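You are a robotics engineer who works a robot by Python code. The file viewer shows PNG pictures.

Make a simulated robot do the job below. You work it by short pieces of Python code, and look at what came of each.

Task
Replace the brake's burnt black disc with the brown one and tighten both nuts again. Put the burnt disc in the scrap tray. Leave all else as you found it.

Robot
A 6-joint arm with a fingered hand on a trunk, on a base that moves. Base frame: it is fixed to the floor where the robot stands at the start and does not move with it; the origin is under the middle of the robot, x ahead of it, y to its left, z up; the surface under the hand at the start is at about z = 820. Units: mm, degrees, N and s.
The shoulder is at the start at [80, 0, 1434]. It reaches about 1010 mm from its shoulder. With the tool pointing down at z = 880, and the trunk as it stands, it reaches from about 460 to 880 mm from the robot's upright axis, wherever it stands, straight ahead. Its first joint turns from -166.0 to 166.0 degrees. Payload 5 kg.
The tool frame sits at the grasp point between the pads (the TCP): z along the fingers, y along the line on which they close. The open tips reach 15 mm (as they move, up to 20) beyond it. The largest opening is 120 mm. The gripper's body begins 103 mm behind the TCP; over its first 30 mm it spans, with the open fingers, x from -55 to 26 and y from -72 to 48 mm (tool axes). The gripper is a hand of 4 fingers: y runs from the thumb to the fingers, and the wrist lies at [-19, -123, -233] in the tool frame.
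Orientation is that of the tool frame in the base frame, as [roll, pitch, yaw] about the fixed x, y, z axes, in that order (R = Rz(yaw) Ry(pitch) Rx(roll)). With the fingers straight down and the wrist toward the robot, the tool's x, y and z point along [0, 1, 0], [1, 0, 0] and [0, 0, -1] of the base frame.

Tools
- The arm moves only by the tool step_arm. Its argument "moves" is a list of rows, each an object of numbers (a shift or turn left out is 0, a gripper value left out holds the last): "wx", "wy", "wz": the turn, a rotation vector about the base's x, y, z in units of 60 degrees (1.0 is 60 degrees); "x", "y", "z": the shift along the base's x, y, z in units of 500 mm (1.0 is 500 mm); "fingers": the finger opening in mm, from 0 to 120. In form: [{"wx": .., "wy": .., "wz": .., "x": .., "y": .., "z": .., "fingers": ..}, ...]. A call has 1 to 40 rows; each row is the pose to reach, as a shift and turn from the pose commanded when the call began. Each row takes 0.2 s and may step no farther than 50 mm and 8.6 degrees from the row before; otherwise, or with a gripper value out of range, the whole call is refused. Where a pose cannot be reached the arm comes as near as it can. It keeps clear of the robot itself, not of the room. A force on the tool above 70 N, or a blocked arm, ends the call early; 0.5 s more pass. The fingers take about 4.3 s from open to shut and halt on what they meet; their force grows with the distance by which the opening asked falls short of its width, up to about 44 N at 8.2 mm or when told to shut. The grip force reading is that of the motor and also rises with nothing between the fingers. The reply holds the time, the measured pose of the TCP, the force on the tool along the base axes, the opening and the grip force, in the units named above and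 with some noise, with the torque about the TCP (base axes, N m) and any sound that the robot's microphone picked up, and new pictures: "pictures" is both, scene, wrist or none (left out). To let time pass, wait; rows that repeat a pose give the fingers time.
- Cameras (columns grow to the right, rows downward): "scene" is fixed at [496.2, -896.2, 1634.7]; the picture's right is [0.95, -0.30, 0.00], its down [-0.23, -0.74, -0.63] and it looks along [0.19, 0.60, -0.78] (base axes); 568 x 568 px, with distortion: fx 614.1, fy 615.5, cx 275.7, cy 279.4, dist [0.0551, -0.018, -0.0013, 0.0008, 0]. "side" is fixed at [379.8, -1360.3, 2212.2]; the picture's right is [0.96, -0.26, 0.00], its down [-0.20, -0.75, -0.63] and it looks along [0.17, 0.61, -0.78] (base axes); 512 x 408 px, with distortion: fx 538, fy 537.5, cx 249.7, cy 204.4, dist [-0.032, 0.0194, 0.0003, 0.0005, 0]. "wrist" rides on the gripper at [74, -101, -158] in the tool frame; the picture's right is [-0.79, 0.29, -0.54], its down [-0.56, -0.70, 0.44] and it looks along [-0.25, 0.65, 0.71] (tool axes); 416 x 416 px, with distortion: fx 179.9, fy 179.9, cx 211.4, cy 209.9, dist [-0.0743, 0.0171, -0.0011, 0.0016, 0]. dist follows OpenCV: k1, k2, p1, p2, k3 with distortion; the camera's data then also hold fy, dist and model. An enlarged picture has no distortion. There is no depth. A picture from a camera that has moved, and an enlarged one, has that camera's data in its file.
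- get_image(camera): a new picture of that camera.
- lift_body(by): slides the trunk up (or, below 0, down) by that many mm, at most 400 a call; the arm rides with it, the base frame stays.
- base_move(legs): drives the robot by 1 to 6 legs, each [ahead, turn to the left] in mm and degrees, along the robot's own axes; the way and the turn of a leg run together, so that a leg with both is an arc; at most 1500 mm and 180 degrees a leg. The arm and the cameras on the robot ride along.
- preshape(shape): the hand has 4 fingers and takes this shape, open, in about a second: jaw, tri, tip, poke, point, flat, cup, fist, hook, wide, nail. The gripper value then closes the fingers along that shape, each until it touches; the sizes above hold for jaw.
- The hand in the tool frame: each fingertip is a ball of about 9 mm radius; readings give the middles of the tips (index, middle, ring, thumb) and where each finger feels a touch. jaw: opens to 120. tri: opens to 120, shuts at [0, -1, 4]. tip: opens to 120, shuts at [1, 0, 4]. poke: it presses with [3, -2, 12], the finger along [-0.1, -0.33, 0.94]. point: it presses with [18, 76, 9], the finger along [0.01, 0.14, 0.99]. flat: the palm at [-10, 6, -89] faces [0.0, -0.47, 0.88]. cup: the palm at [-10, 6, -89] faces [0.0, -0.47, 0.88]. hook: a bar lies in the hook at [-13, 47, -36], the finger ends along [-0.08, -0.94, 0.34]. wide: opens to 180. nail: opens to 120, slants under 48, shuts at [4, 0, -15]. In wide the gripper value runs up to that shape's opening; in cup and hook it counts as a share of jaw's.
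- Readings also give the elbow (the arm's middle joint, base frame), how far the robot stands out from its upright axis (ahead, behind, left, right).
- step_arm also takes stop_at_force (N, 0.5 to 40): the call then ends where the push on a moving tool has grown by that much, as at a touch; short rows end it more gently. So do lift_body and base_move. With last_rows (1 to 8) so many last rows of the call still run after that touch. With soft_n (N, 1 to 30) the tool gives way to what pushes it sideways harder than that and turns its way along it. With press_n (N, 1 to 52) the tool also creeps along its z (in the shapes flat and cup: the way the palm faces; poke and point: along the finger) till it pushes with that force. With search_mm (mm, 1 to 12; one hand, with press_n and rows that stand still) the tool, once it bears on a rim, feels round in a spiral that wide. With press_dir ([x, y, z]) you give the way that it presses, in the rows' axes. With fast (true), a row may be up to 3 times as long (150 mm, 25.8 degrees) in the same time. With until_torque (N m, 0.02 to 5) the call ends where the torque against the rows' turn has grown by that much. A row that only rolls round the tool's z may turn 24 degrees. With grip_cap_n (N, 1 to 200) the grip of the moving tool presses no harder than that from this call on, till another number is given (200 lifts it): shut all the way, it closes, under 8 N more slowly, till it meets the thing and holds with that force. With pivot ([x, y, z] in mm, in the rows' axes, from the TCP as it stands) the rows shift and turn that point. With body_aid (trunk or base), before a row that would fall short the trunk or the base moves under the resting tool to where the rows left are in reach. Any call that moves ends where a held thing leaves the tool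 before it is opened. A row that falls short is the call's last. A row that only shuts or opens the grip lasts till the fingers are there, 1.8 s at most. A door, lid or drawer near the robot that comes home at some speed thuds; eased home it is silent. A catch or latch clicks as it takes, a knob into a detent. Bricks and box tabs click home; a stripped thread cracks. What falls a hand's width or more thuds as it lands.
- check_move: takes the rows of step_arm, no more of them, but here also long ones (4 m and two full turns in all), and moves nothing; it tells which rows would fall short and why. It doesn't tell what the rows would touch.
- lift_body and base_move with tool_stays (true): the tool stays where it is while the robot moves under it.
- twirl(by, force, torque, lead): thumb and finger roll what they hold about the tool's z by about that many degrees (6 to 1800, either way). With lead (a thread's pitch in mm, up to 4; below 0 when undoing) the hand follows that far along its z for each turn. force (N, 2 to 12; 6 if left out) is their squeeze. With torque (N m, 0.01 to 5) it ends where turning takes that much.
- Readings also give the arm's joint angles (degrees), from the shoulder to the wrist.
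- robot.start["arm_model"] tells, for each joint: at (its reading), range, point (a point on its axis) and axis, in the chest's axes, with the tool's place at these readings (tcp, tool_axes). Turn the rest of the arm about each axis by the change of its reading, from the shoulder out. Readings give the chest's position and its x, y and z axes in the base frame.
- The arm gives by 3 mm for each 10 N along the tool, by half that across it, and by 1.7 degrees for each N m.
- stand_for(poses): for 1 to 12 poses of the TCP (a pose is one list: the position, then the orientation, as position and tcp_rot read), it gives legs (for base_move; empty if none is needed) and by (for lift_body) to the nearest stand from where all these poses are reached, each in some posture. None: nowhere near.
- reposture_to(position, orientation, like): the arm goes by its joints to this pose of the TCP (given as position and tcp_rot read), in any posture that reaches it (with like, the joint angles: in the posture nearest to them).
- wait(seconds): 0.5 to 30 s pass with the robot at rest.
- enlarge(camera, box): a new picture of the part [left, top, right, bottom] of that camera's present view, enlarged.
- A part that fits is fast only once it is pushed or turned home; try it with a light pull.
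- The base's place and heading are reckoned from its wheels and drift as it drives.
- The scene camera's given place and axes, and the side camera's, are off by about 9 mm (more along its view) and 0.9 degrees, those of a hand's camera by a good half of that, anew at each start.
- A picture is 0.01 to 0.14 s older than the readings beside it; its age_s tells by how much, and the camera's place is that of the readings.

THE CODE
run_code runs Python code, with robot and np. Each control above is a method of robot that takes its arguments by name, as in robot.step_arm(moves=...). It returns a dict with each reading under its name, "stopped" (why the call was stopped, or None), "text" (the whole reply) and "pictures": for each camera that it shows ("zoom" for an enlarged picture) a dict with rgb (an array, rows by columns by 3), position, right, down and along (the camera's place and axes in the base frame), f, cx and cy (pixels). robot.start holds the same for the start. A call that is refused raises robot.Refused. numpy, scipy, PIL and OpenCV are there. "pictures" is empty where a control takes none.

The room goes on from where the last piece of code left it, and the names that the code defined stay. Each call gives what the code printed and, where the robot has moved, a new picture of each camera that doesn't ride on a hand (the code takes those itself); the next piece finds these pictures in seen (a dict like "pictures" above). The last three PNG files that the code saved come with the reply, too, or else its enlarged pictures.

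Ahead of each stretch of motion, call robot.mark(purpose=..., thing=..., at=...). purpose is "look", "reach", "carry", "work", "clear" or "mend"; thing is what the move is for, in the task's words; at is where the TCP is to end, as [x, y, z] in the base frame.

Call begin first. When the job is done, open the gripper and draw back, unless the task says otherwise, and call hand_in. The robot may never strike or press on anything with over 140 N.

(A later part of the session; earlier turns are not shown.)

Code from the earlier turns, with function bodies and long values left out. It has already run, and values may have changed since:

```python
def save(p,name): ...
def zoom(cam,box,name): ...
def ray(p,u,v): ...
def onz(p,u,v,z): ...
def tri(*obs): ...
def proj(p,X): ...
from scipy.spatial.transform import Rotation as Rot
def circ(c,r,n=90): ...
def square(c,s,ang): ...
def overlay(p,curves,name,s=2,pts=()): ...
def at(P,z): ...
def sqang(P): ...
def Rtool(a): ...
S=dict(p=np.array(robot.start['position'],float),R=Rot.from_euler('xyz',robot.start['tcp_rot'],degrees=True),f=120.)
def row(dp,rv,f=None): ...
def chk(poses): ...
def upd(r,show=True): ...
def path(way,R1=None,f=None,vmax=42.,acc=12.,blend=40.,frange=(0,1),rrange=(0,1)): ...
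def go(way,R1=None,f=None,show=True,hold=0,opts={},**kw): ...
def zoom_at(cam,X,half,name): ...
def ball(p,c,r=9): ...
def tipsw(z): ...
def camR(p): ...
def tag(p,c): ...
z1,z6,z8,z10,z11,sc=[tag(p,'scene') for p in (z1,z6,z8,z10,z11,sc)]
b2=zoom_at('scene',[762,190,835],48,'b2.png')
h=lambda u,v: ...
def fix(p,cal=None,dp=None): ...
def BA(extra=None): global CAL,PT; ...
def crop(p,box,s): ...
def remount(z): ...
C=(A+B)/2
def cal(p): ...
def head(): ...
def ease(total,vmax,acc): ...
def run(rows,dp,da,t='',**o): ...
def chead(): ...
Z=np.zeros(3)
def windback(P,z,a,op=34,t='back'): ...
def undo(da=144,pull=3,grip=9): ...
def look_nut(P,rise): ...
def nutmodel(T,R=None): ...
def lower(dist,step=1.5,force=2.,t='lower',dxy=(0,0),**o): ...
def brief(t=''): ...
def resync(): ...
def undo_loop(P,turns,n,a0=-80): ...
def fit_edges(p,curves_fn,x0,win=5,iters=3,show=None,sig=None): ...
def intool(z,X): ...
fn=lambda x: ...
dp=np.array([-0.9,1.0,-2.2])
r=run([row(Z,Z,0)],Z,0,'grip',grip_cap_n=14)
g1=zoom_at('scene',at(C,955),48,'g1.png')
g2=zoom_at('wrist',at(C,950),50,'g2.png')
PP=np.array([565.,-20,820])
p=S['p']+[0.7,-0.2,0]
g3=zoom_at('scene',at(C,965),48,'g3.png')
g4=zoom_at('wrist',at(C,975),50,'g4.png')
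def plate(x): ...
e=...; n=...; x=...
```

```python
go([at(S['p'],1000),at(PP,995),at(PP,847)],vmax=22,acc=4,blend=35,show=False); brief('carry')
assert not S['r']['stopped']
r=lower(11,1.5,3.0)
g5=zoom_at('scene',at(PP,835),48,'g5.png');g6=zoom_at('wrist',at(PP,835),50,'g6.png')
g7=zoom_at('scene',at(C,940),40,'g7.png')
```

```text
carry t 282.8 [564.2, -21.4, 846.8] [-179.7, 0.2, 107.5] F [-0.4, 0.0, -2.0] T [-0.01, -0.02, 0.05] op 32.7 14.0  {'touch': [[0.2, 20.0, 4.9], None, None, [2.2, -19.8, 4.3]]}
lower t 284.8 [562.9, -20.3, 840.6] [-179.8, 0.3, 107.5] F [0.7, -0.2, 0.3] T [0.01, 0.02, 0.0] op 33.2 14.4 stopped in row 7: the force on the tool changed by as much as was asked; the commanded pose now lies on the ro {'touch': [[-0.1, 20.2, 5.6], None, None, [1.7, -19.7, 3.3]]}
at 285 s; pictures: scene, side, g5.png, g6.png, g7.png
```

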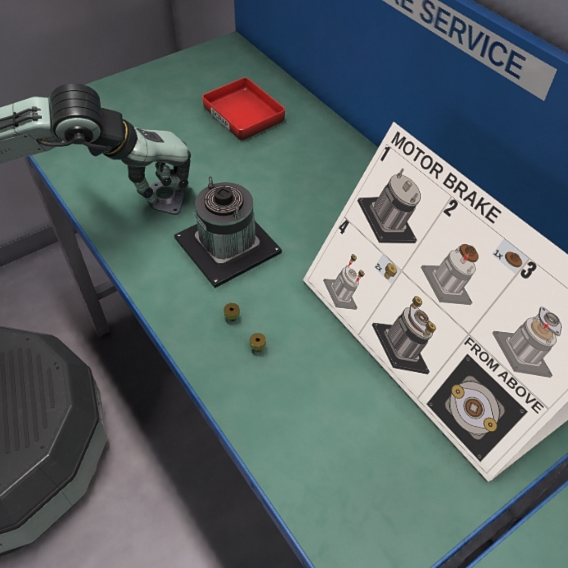

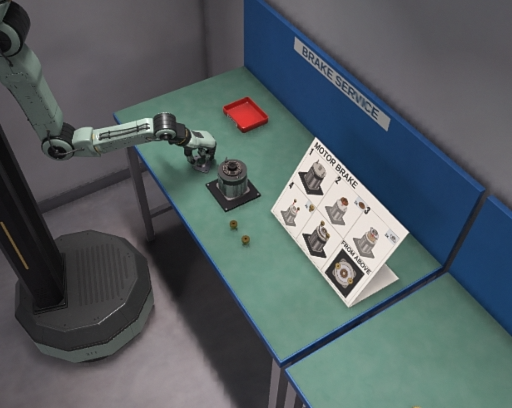

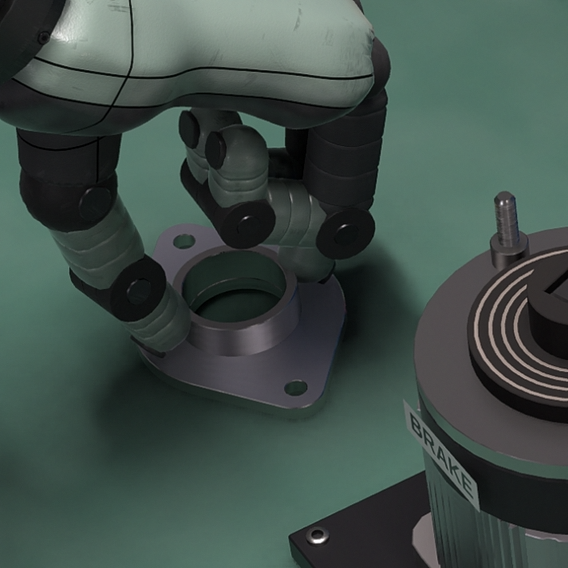

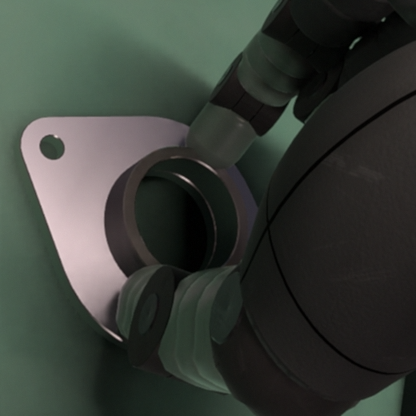

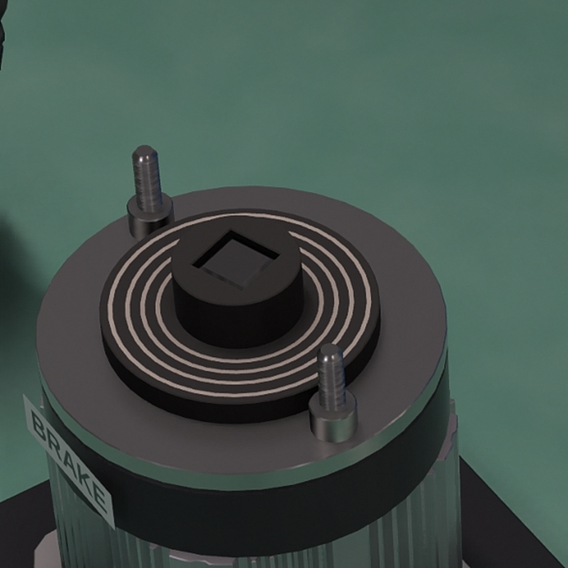

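```python
PLATE_PARK=S['p'].copy()
robot.mark(purpose='clear',thing='brake plate',at=[565,-20,900])
run([row(Z,Z,46)],Z,0,'open')
g8=zoom_at('wrist',at(PP,835),50,'g8.png')
robot.mark(purpose='reach',thing='burnt black disc',at=[643.5,-171.5,950.5])
G=C-Rtool(17).apply([0.6,-0.6,0])
go([at(S['p'],1000),at(G,1000),at(G,965)],f=37,vmax=28,acc=6,blend=35,frange=(0.25,1),hold=1,show=False); brief('reach'); print(S['r']['fingertips'])
def disc(x):
    R=Rot.from_rotvec([x[4],x[5],0],degrees=True)*Rot.from_rotvec([0,0,x[3]],degrees=True)
    q=square([0,0,0],14.45,0); t=np.linspace(.12,.88,14)[:,None]
    cs=[circ([0,0,0],14.9),circ([0,0,-14],32.2)]+[q[i]*(1-t)+q[i+1]*t for i in range(4)]
    return [np.array(x[:3])+R.apply(c) for c in cs]
d2=zoom_at('wrist',at(C,950),50,'d2.png')
x,e,k=fit_edges(cal(d2),disc,[C[0],C[1],949,37,0,0],win=8,show='o2.png',sig=np.array([5,5,.05,3,.05,.05])); print(x,e,k,intool(d2,x[:3]))
x,e,k=fit_edges(cal(g7),disc,[C[0],C[1],949,37,0,0],win=4,show='o1.png',sig=np.array([5,5,.02,3,.05,.05])); print(x,e,k)
TR=np.mean([onz(cal(b2),45,212,850),onz(cal(b2),521,288,850)],0); print('tray',TR,np.mean([onz(cal(b2),291,107,850),onz(cal(z10),224,375,850)],0))
g9=zoom_at('scene',at(PP,835),40,'g9.png')
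```

```text
open t 286.3 [563.0, -20.3, 840.4] [-179.8, 0.3, 107.5] F [-0.24, 0.28, 0.38] T [-0.01, 0.02, -0.01] op 45.8 0.0  {}
reach t 289.9 [642.3, -172.6, 964.1] [-179.8, 0.2, 107.5] F [0.2, 0.1, 0.4] T [-0.02, -0.04, 0.01] op 36.9 0.0  {}
[[0.7, 26.3, 4.6], [-11.1, -3.8, -55.8], [-33.4, -8.1, -65.0], [-0.1, -28.5, 3.4]]
[ 641.19 -171.95  950.17   37.19    0.01    0.01] 0.21 194 [ 1.   -0.81 13.93]
[ 642.98 -171.11  949.     37.35    0.58    0.  ] 0.24 207
tray [777.09 187.93 850.  ] [775.76 186.91 850.  ]
at 290 s; pictures: scene, side, o2.png, o1.png, g9.png
```

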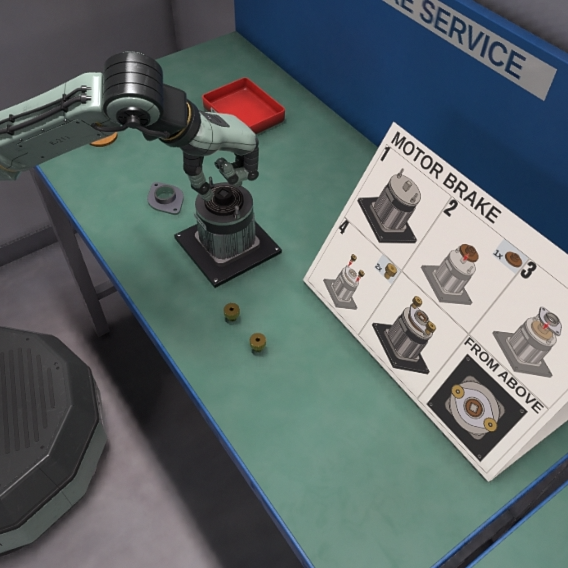

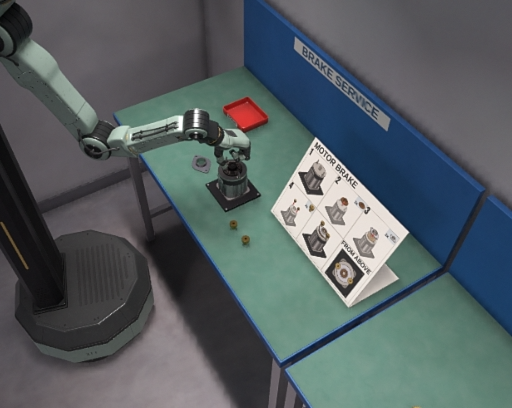

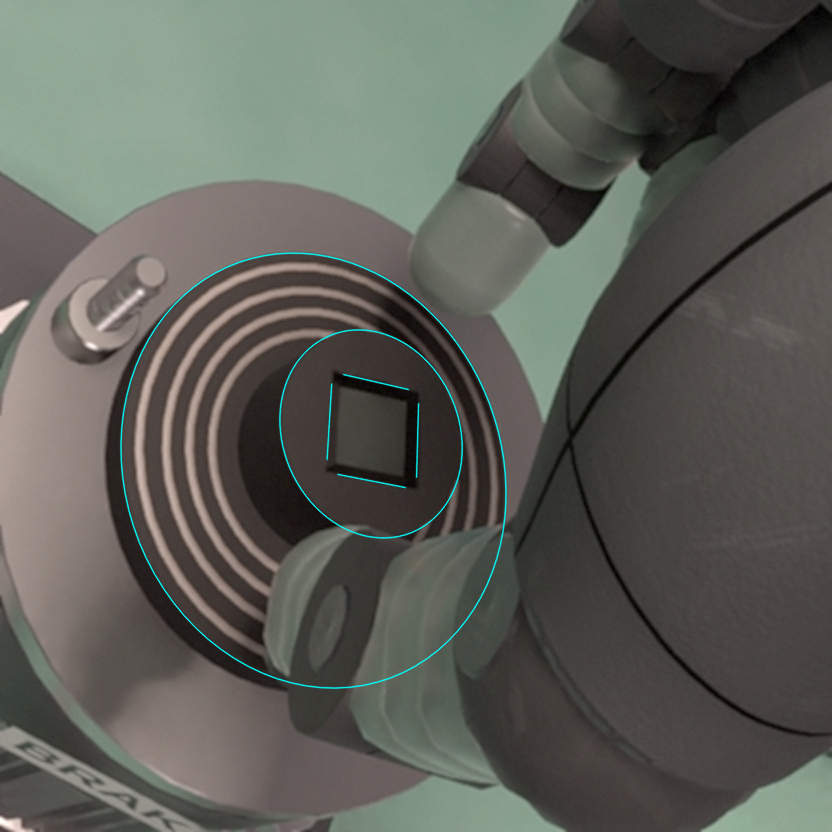

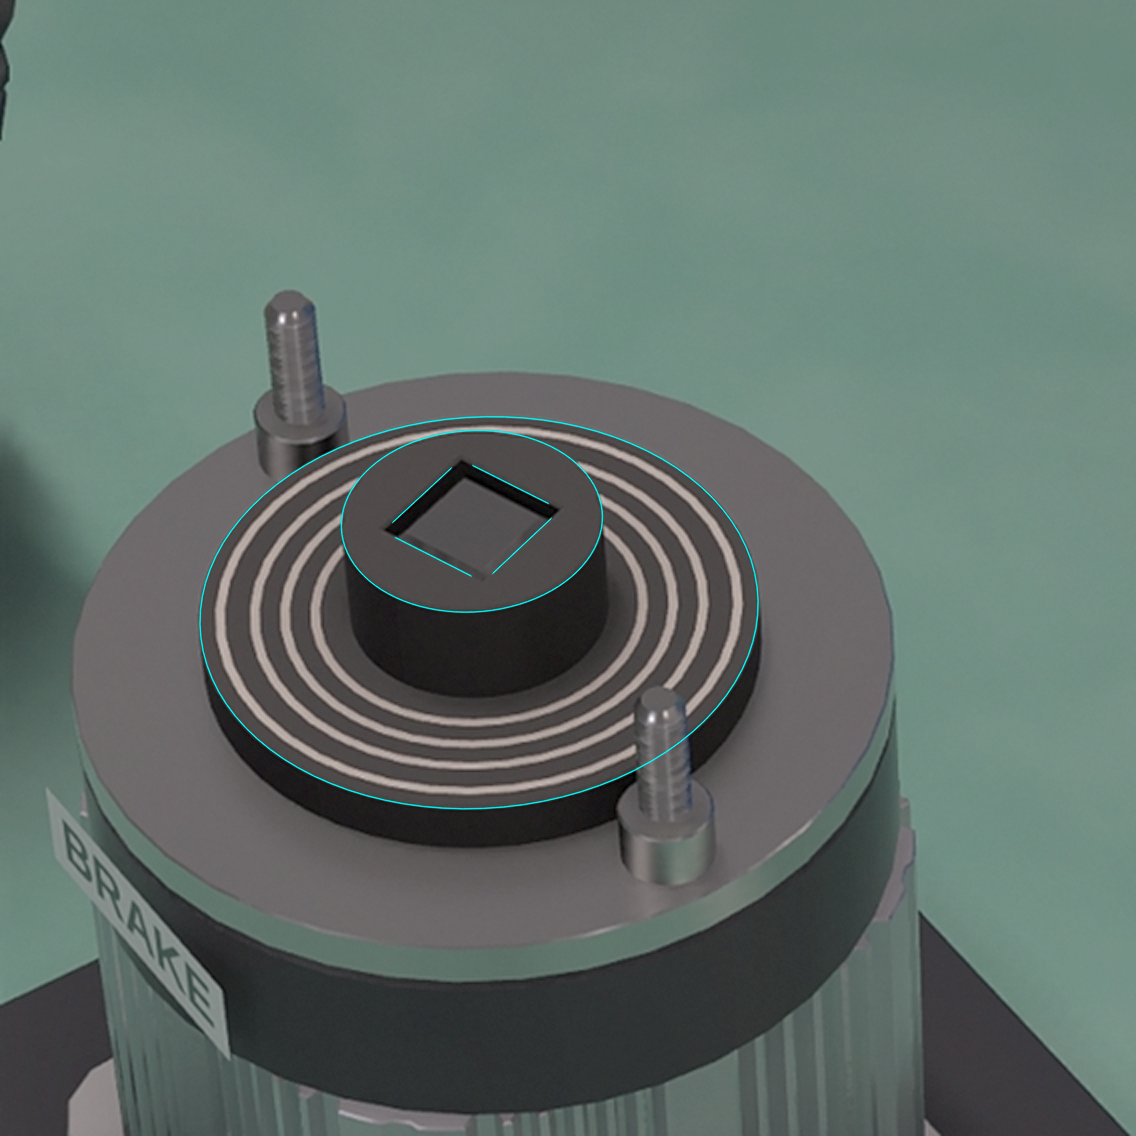

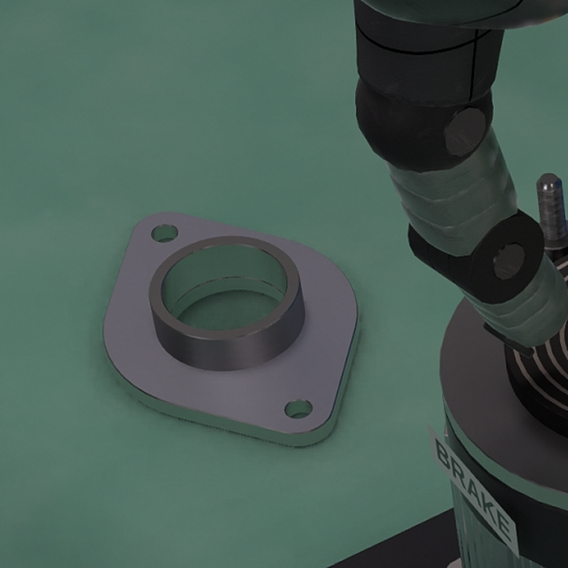

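```python
r=lower(14.0,2,2.5)
r=run([row(Z,Z,0)],Z,0,'grip',grip_cap_n=12); print(r['fingertips'])
h1=zoom_at('scene',at(C,945),48,'h1.png');h2=zoom_at('wrist',at(C,945),50,'h2.png')
DISC_CMD=S['p'].copy()
x,e,k=fit_edges(cal(h2),disc,[C[0],C[1],949,37,0,0],win=8,sig=np.array([5,5,.05,3,.05,.05])); print(x,e,k,intool(h2,x[:3]),DISC_CMD)
t=r['touch']; assert t[0] and t[3] and abs(t[0][1]-t[3][1]-30)<5
robot.mark(purpose='carry',thing='burnt black disc',at=[776,187,845])
go([S['p']+[0,0,32]],vmax=5,acc=2,opts=dict(stop_at_force=12),show=False); brief('lift')
h3=zoom_at('scene',at(C,960),48,'h3.png');h4=zoom_at('wrist',at(C,975),50,'h4.png')
```

```text
lower t 291.8 [641.6, -172.5, 952.2] [-179.8, 0.3, 107.5] F [0.4, -0.3, 0.1] T [0.02, 0.0, -0.03] op 36.9 0.0  {}
grip t 293.3 [642.7, -172.9, 950.7] [-179.9, 0.3, 107.5] F [1.1, 0.06, 0.13] T [0.0, -0.02, -0.01] op 24.8 12.7  {'touch': [[1.4, 15.4, 5.5], None, None, [1.4, -13.6, 2.4]]}
[[0.5, 21.1, 4.9], [-11.1, -4.6, -63.2], [-32.8, -8.3, -70.8], [0.0, -21.7, 2.9]]
[ 641.66 -171.99  949.01   40.08    0.01   -0.31] 0.35 159 [ 1.19 -0.71  1.68] [ 643.88 -171.36  951.  ]
lift t 295.5 [643.5, -173.4, 983.9] [-179.8, 0.3, 107.5] F [-0.1, 1.3, -1.0] T [-0.01, 0.02, 0.01] op 24.7 11.9  {'touch': [[1.4, 14.1, 5.1], None, None, [0.9, -14.7, 3.2]]}
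at 295 s; pictures: scene, side, h2.png, h3.png, h4.png
```

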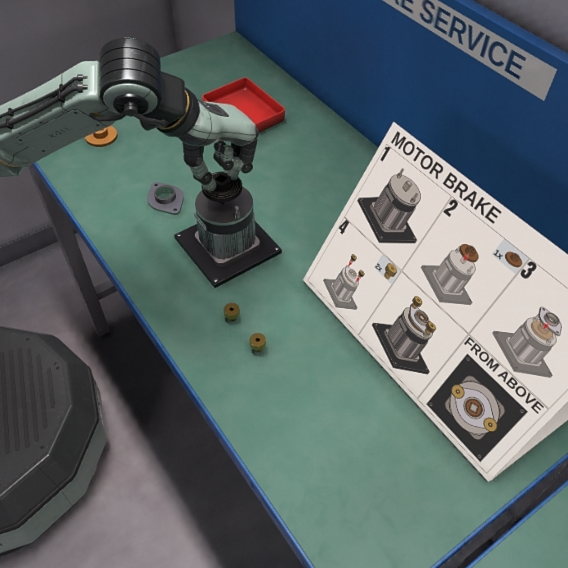

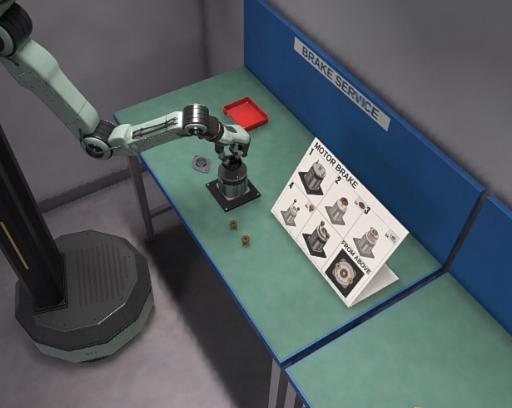

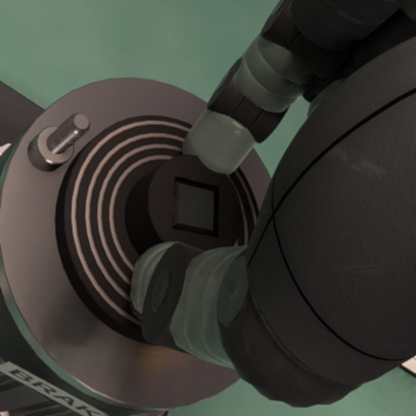

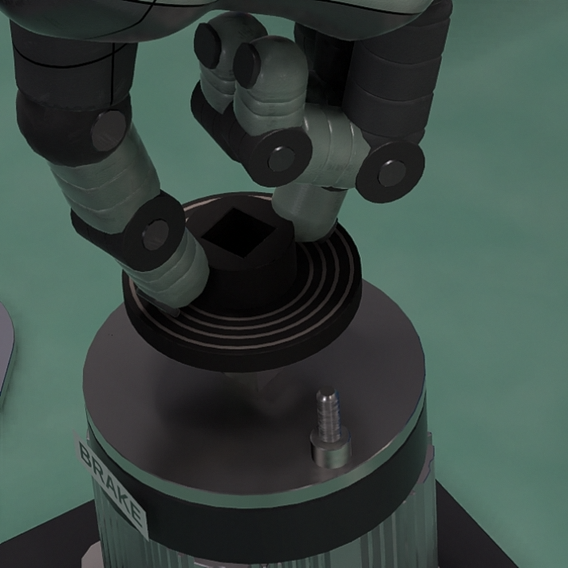

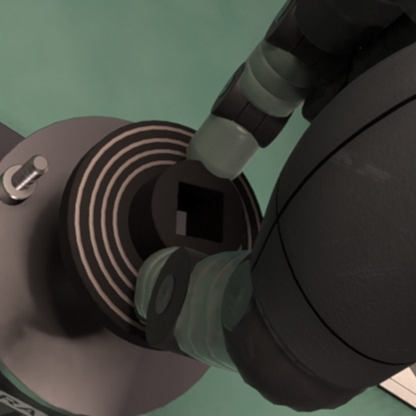

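```python
TR=np.array([776.,187,822])
go([at(S['p'],1005),at(TR,960),at(TR,856)],vmax=30,acc=5,blend=45,show=False); brief('carry')
assert not S['r']['stopped']
r=lower(16,2,2.5)
i1=zoom_at('scene',at(TR,835),48,'i1.png');i2=zoom_at('wrist',at(TR,835),80,'i2.png')
i3=zoom_at('scene',at(C,940),40,'i3.png')
```

```text
carry t 300.1 [774.5, 187.6, 857.3] [-179.8, 0.3, 107.5] F [0.0, -0.8, -0.6] T [0.01, -0.02, 0.02] op 23.0 11.8  {'touch': [[1.1, 13.5, 5.3], None, None, [1.0, -15.3, 3.0]]}
lower t 301.9 [774.9, 185.8, 847.1] [-179.8, 0.3, 107.5] F [0.1, -0.5, 0.3] T [0.0, 0.0, 0.0] op 23.7 11.9 stopped in row 6: the force on the tool changed by as much as was asked; the commanded pose now lies on the ro {'touch': [[0.6, 14.0, 5.1], None, None, [1.4, -15.6, 3.0]]}
at 302 s; pictures: scene, side, i1.png, i2.png, i3.png
```

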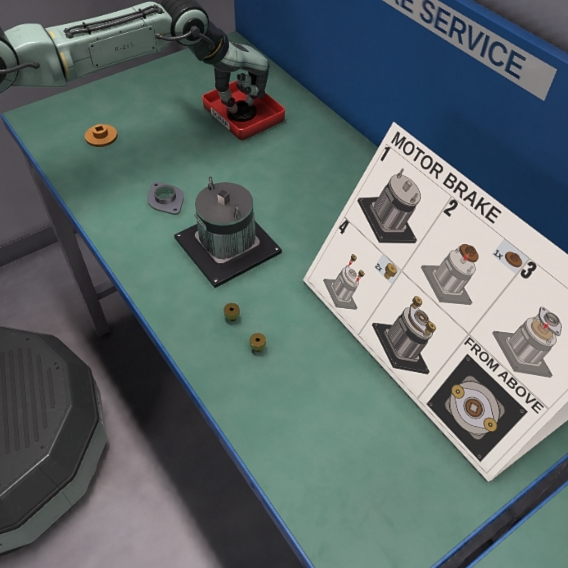

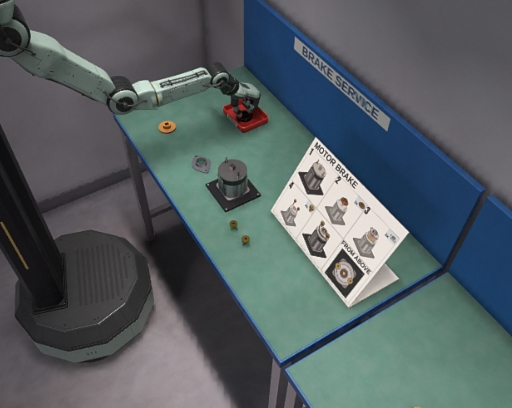

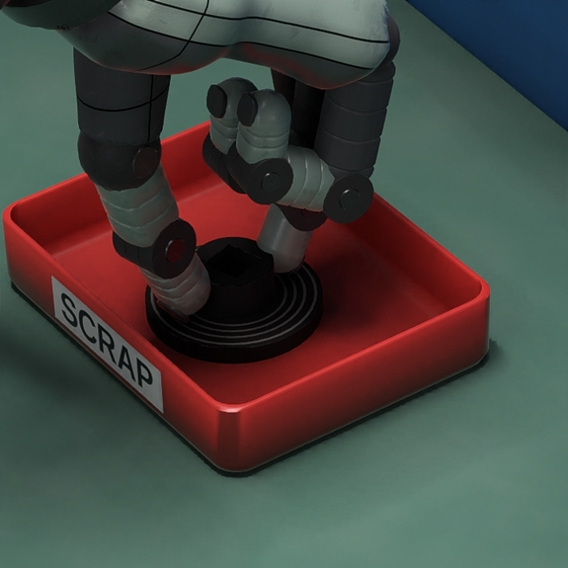

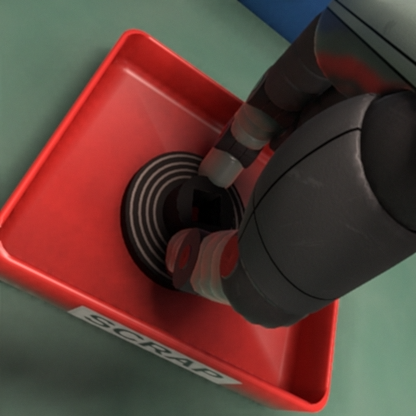

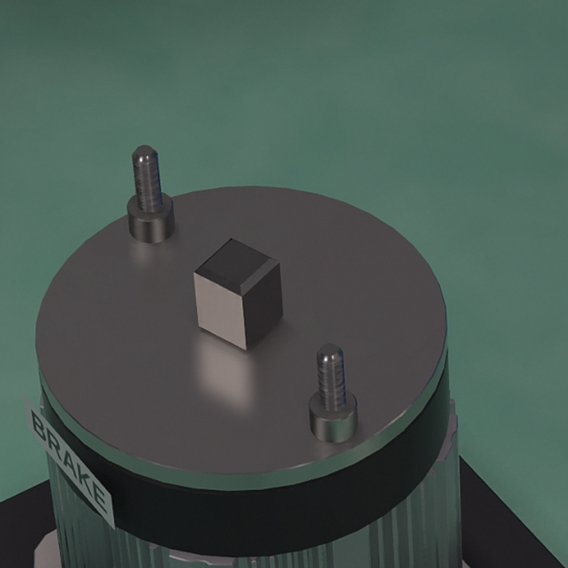

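```python
def shaft(x):
    cs=[]; t=np.linspace(.12,.88,14)[:,None]
    q=square([x[0],x[1],x[2]],x[4],x[3]); cs+=[q[i]*(1-t)+q[i+1]*t for i in range(4)]
    q=square([x[0],x[1],x[2]-x[6]],x[5],x[3]); cs+=[q[i]*(1-t)+q[i+1]*t for i in (1,2)]
    q2=square([x[0],x[1],928.6],x[5],x[3]); cs+=[q2[i]*(1-t)+q2[i+1]*t for i in (1,2)]+[q[i]*(1-t)+q2[i]*t for i in (1,2,3)]
    return cs
SH,e,k=fit_edges(cal(i3),shaft,[643.1,-171,947.5,37,11.4,13.6,1.3],win=3,show='o1.png',sig=np.array([1,1,1,3,1,1,1.])); print('shaft',SH,e,k)
D0=onz(cal(z6),279,239,840.3)
BD,e,k=fit_edges(cal(z6),disc,[*D0,9.5,0,0],win=3,sig=np.array([5,5,.02,3,.02,.02])); print('brown',BD,e,k)
hd=17-(SH[3]-BD[3]); print(hd)
G=BD[:3]-Rtool(hd).apply([0.9,-0.6,0])
chk([(at(S['p'],915),17),(at(G,900),hd),(at(G,842),hd)])
```

```text
shaft [ 642.94 -171.21  948.71   37.16   11.39   14.02    1.75] 0.22 147
brown [472.78 203.58 840.3    8.9    0.9    0.  ] 0.25 221
-11.260892070627015
every row is in reach
fingertips at the last pose, as now bent (base frame): [[492.0, 199.0, 837.0], [467.0, 192.0, 912.0], [461.0, 171.0, 921.0], [450.0, 206.0, 839.0]]
at 302 s; pictures: scene, side, o1.png
```

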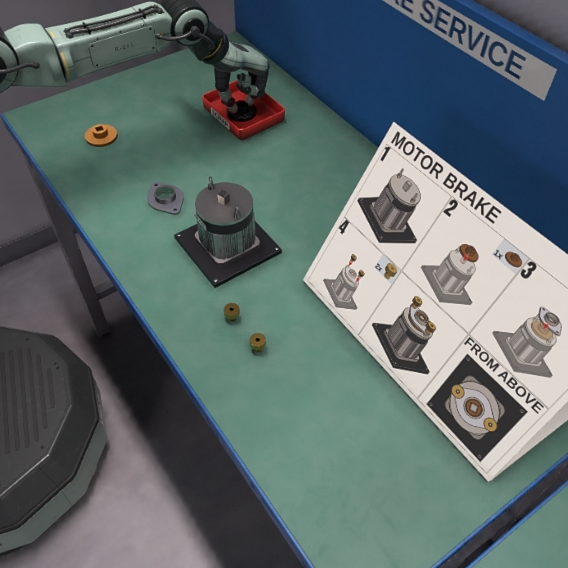

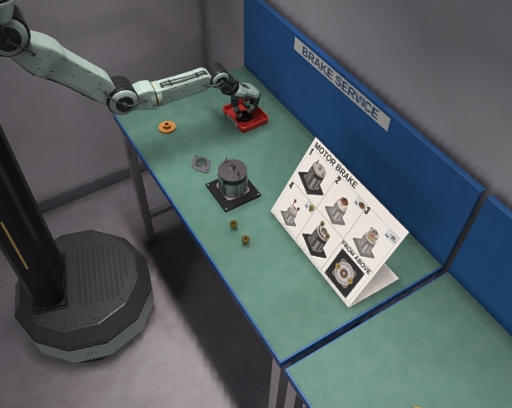

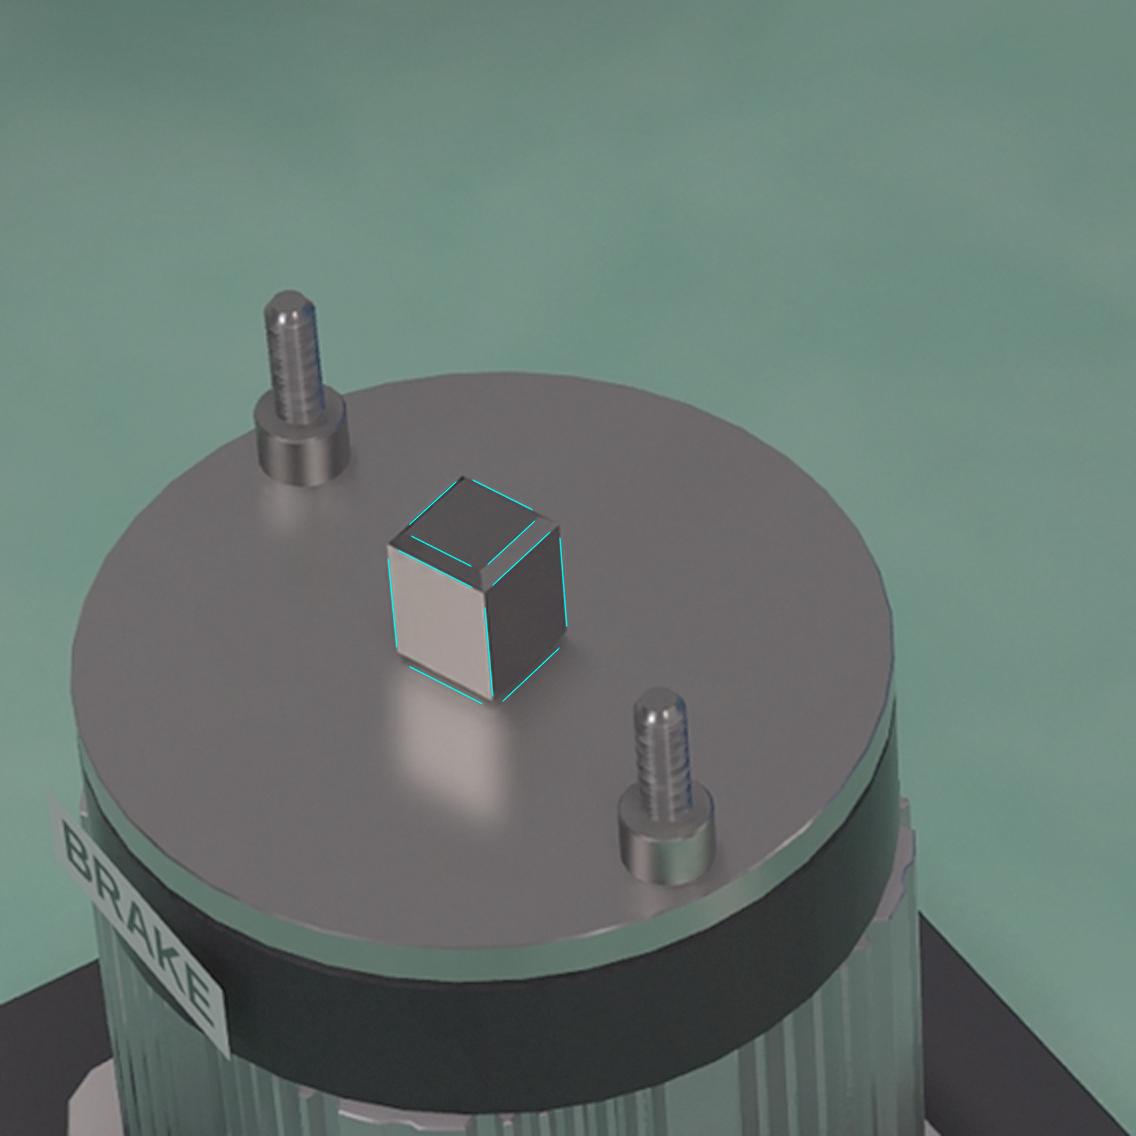

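```python
robot.mark(purpose='clear',thing='burnt black disc',at=[776,187,900])
run([row(Z,Z,37)],Z,0,'open')
robot.mark(purpose='reach',thing='brown disc',at=[473,203,842])
go([at(S['p'],920),at(G,910),at(G,860)],Rtool(hd),vmax=30,acc=6,blend=35,rrange=(0.15,0.9),hold=1,show=False); brief('reach'); print(S['r']['fingertips'])
j2=zoom_at('wrist',at(BD,840),50,'j2.png')
x,e,k=fit_edges(cal(j2),disc,BD*[1,1,1,1,0,0],win=12,iters=4,show='o2.png',sig=np.array([5,5,.3,3,.05,.05])); print(x,e,k,intool(j2,x[:3]))
j1=zoom_at('scene',at(BD,850),48,'j1.png')
overlay(cal(j1),disc(BD)+[ball(j1,t) for t in tipsw(j1)],'o1.png')
```

```text
open t 303.4 [774.9, 185.8, 846.9] [-179.8, 0.3, 107.5] F [-0.03, 0.0, 0.2] T [0.03, 0.03, -0.02] op 37.8 0.2  {}
reach t 307.4 [471.1, 201.8, 861.7] [-179.9, 0.3, 79.0] F [1.1, 0.3, -0.3] T [0.01, 0.0, 0.0] op 37.6 0.1  {}
[[0.0, 27.6, 4.7], [-10.4, -4.3, -55.2], [-33.3, -7.6, -64.5], [0.0, -29.0, 3.3]]
[472.24 202.53 843.61   8.88   0.29   0.  ] 0.26 197 [ 1.02  1.01 18.08]
at 307 s; pictures: scene, side, o2.png, j1.png, o1.png
```

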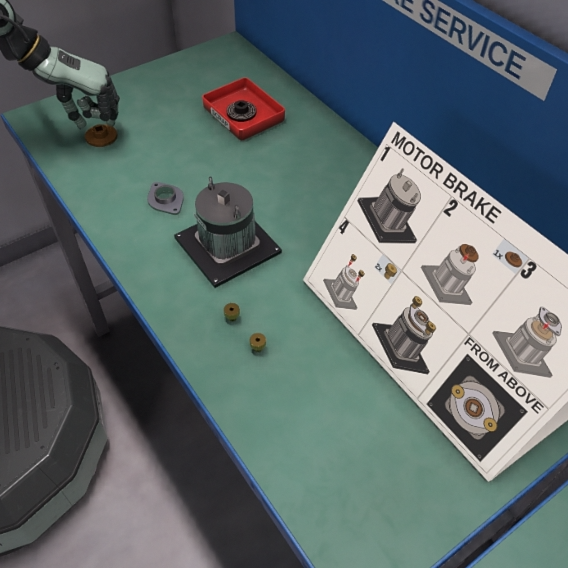

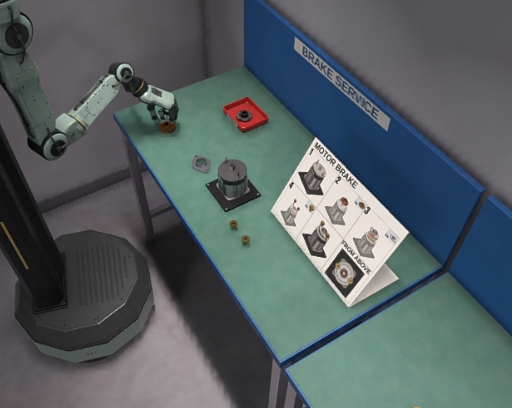

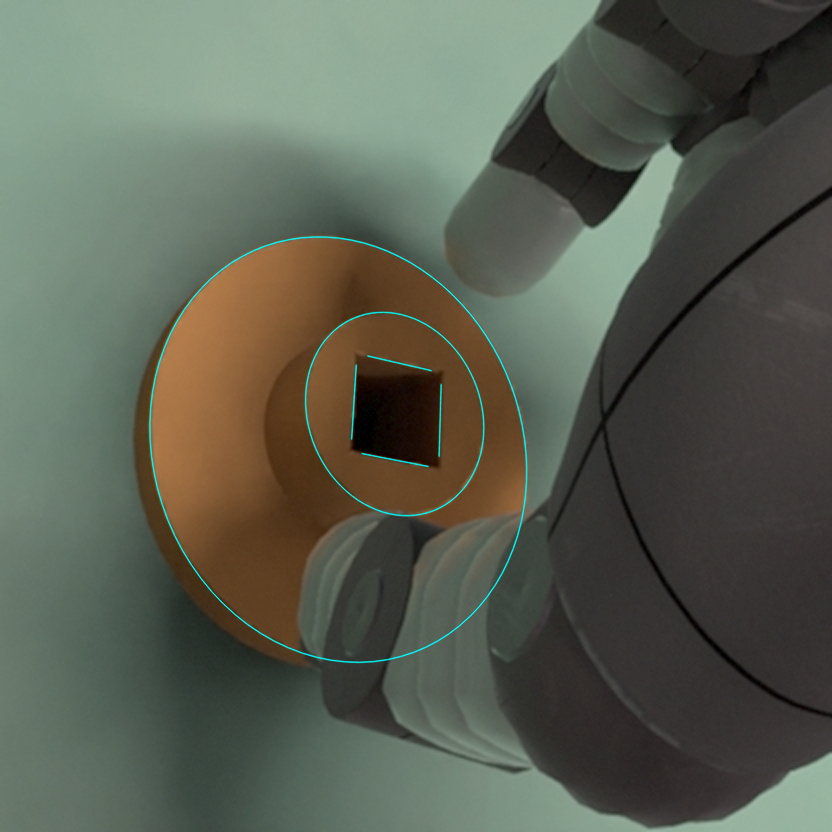

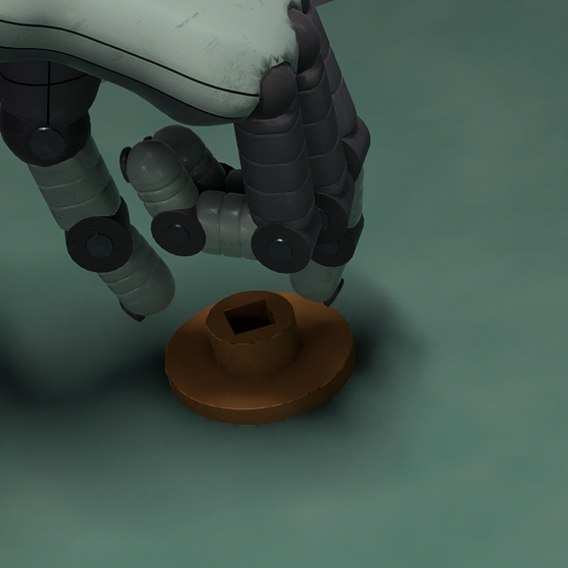

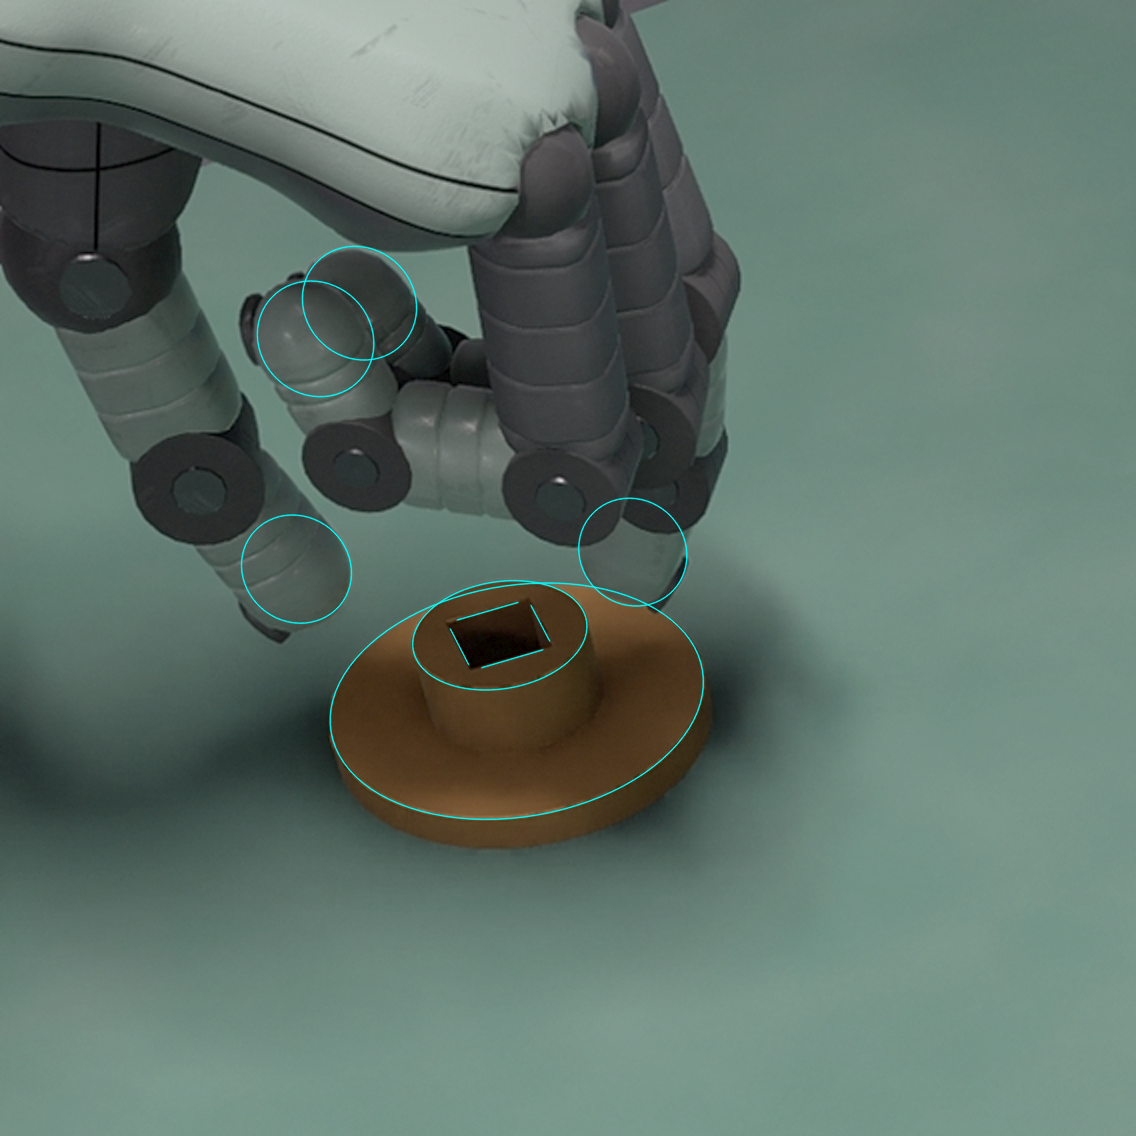

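```python
d=S['R'].apply([-0.4,2.2,0])
r=lower(18.3,2.3,2.5,dxy=d[:2])
r=run([row(Z,Z,0)],Z,0,'grip',grip_cap_n=14); print(r['fingertips'])
j2=zoom_at('wrist',at(BD,840),50,'j2.png')
def fit_disc(z,ang,name=None):
    x0=z['tp']+z['tR'].apply([1,-.6,1.5])
    x,e,k=fit_edges(cal(z),disc,[*x0,ang,0,0],win=10,iters=4,show=name,sig=np.array([5,5,.3,3,.5,.5])); print(x,e,k,intool(z,x[:3])); return x
x=fit_disc(j2,9,'o2.png')
```

```text
lower t 309.8 [473.8, 201.4, 843.3] [180.0, 0.2, 79.0] F [0.4, -0.5, 1.3] T [-0.01, -0.02, 0.02] op 37.3 0.0 stopped in row 8: the force on the tool changed by as much as was asked; the commanded pose now lies on the ro {'touch': [[3.7, 29.9, 16.1], None, None, None]}
grip t 311.3 [473.6, 201.5, 843.0] [-179.9, 0.2, 79.0] F [0.18, -0.05, 0.61] T [0.03, 0.03, 0.02] op 25.0 13.9  {'touch': [[1.2, 13.7, 5.2], None, None, [0.8, -15.9, 2.6]]}
[[1.0, 18.9, 4.6], [-11.3, -3.9, -62.7], [-32.2, -8.2, -72.2], [0.2, -22.6, 3.2]]
[471.24 202.67 843.38   8.88   0.28   0.21] 0.29 168 [ 0.69 -2.54 -0.37]
at 311 s; pictures: scene, side, j2.png, o2.png
```

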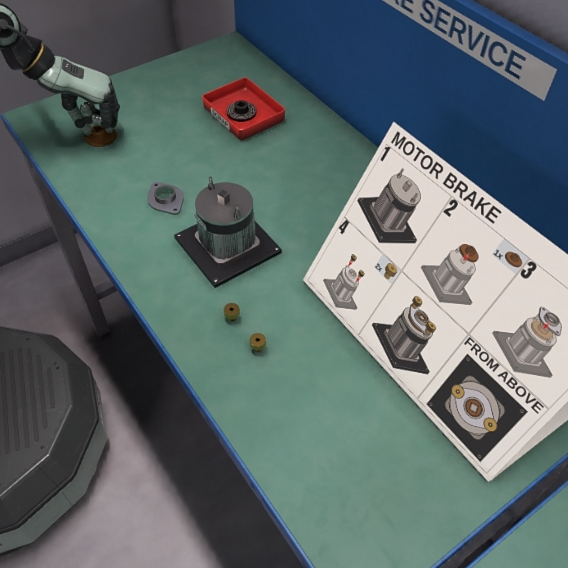

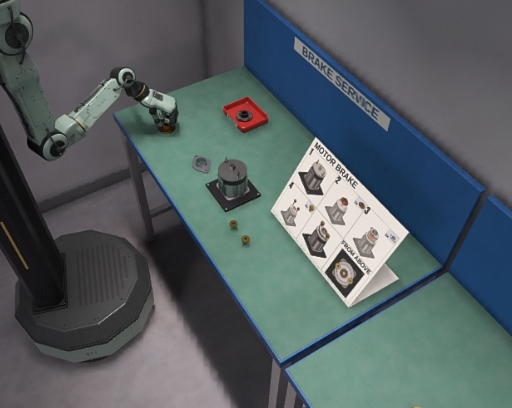

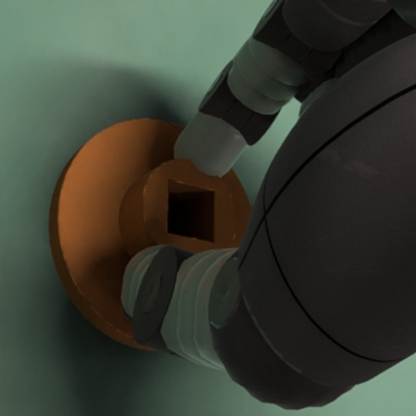

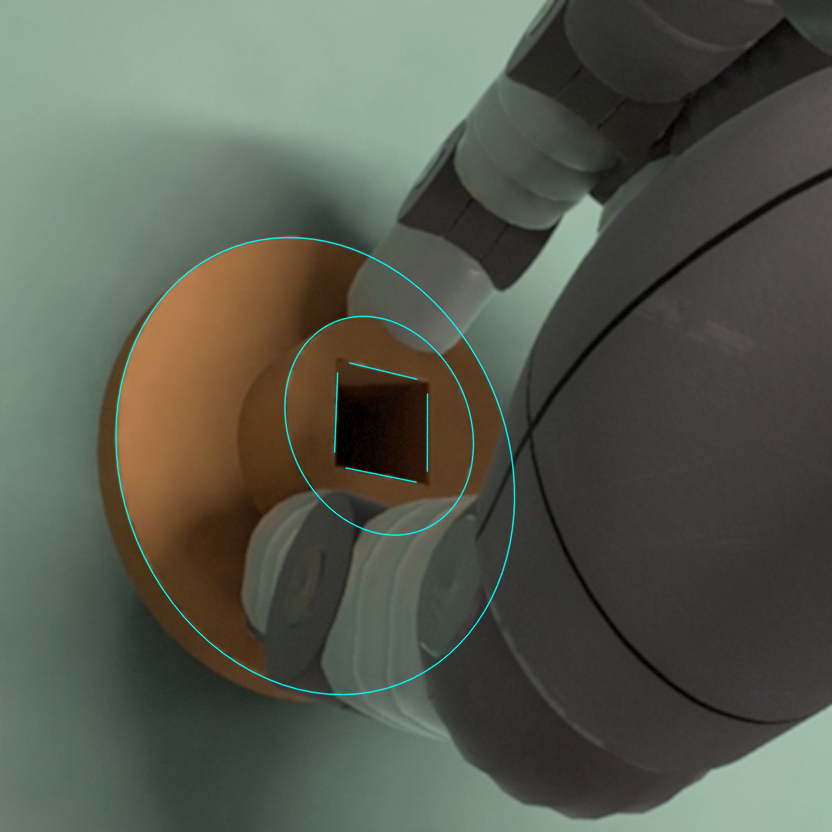

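```python
C=np.array([643.05,-171.15,949])
G=C-Rtool(17).apply([0.6,-1.4,0])+[0.4,0.3,0]
robot.mark(purpose='carry',thing='brown disc',at=[644.5,-171.2,951])
go([at(S['p'],930),[590,-40,1012],at(G,1012),at(G,977)],Rtool(17),vmax=30,acc=5,blend=45,rrange=(0.1,0.85),hold=2,show=False); brief('carry')
k1=zoom_at('scene',at(C,955),48,'k1.png');k2=zoom_at('wrist',at(C,965),56,'k2.png')
xw=fit_disc(k2,37,'o2.png')
xs,e,k=fit_edges(cal(k1),disc,[*xw[:2],S['pm'][2]-2,37,0,0],win=8,iters=4,show='o1.png',sig=np.array([5,5,.02,3,.5,.5])); print(xs,e,k)
```

```text
carry t 316.5 [643.2, -171.1, 976.2] [-179.9, 0.2, 107.3] F [0.27, 0.17, -0.75] T [0.02, 0.01, 0.02] op 24.9 14.1  {'touch': [[0.7, 14.0, 4.9], None, None, [1.2, -15.3, 3.4]]}
[ 641.18 -171.06  975.95   37.08    0.16    0.72] 0.25 183 [ 0.64 -1.92  0.25]
[ 643.06 -170.78  974.2    36.76    0.34    0.74] 0.24 184
at 316 s; pictures: scene, side, k2.png, o2.png, o1.png
```

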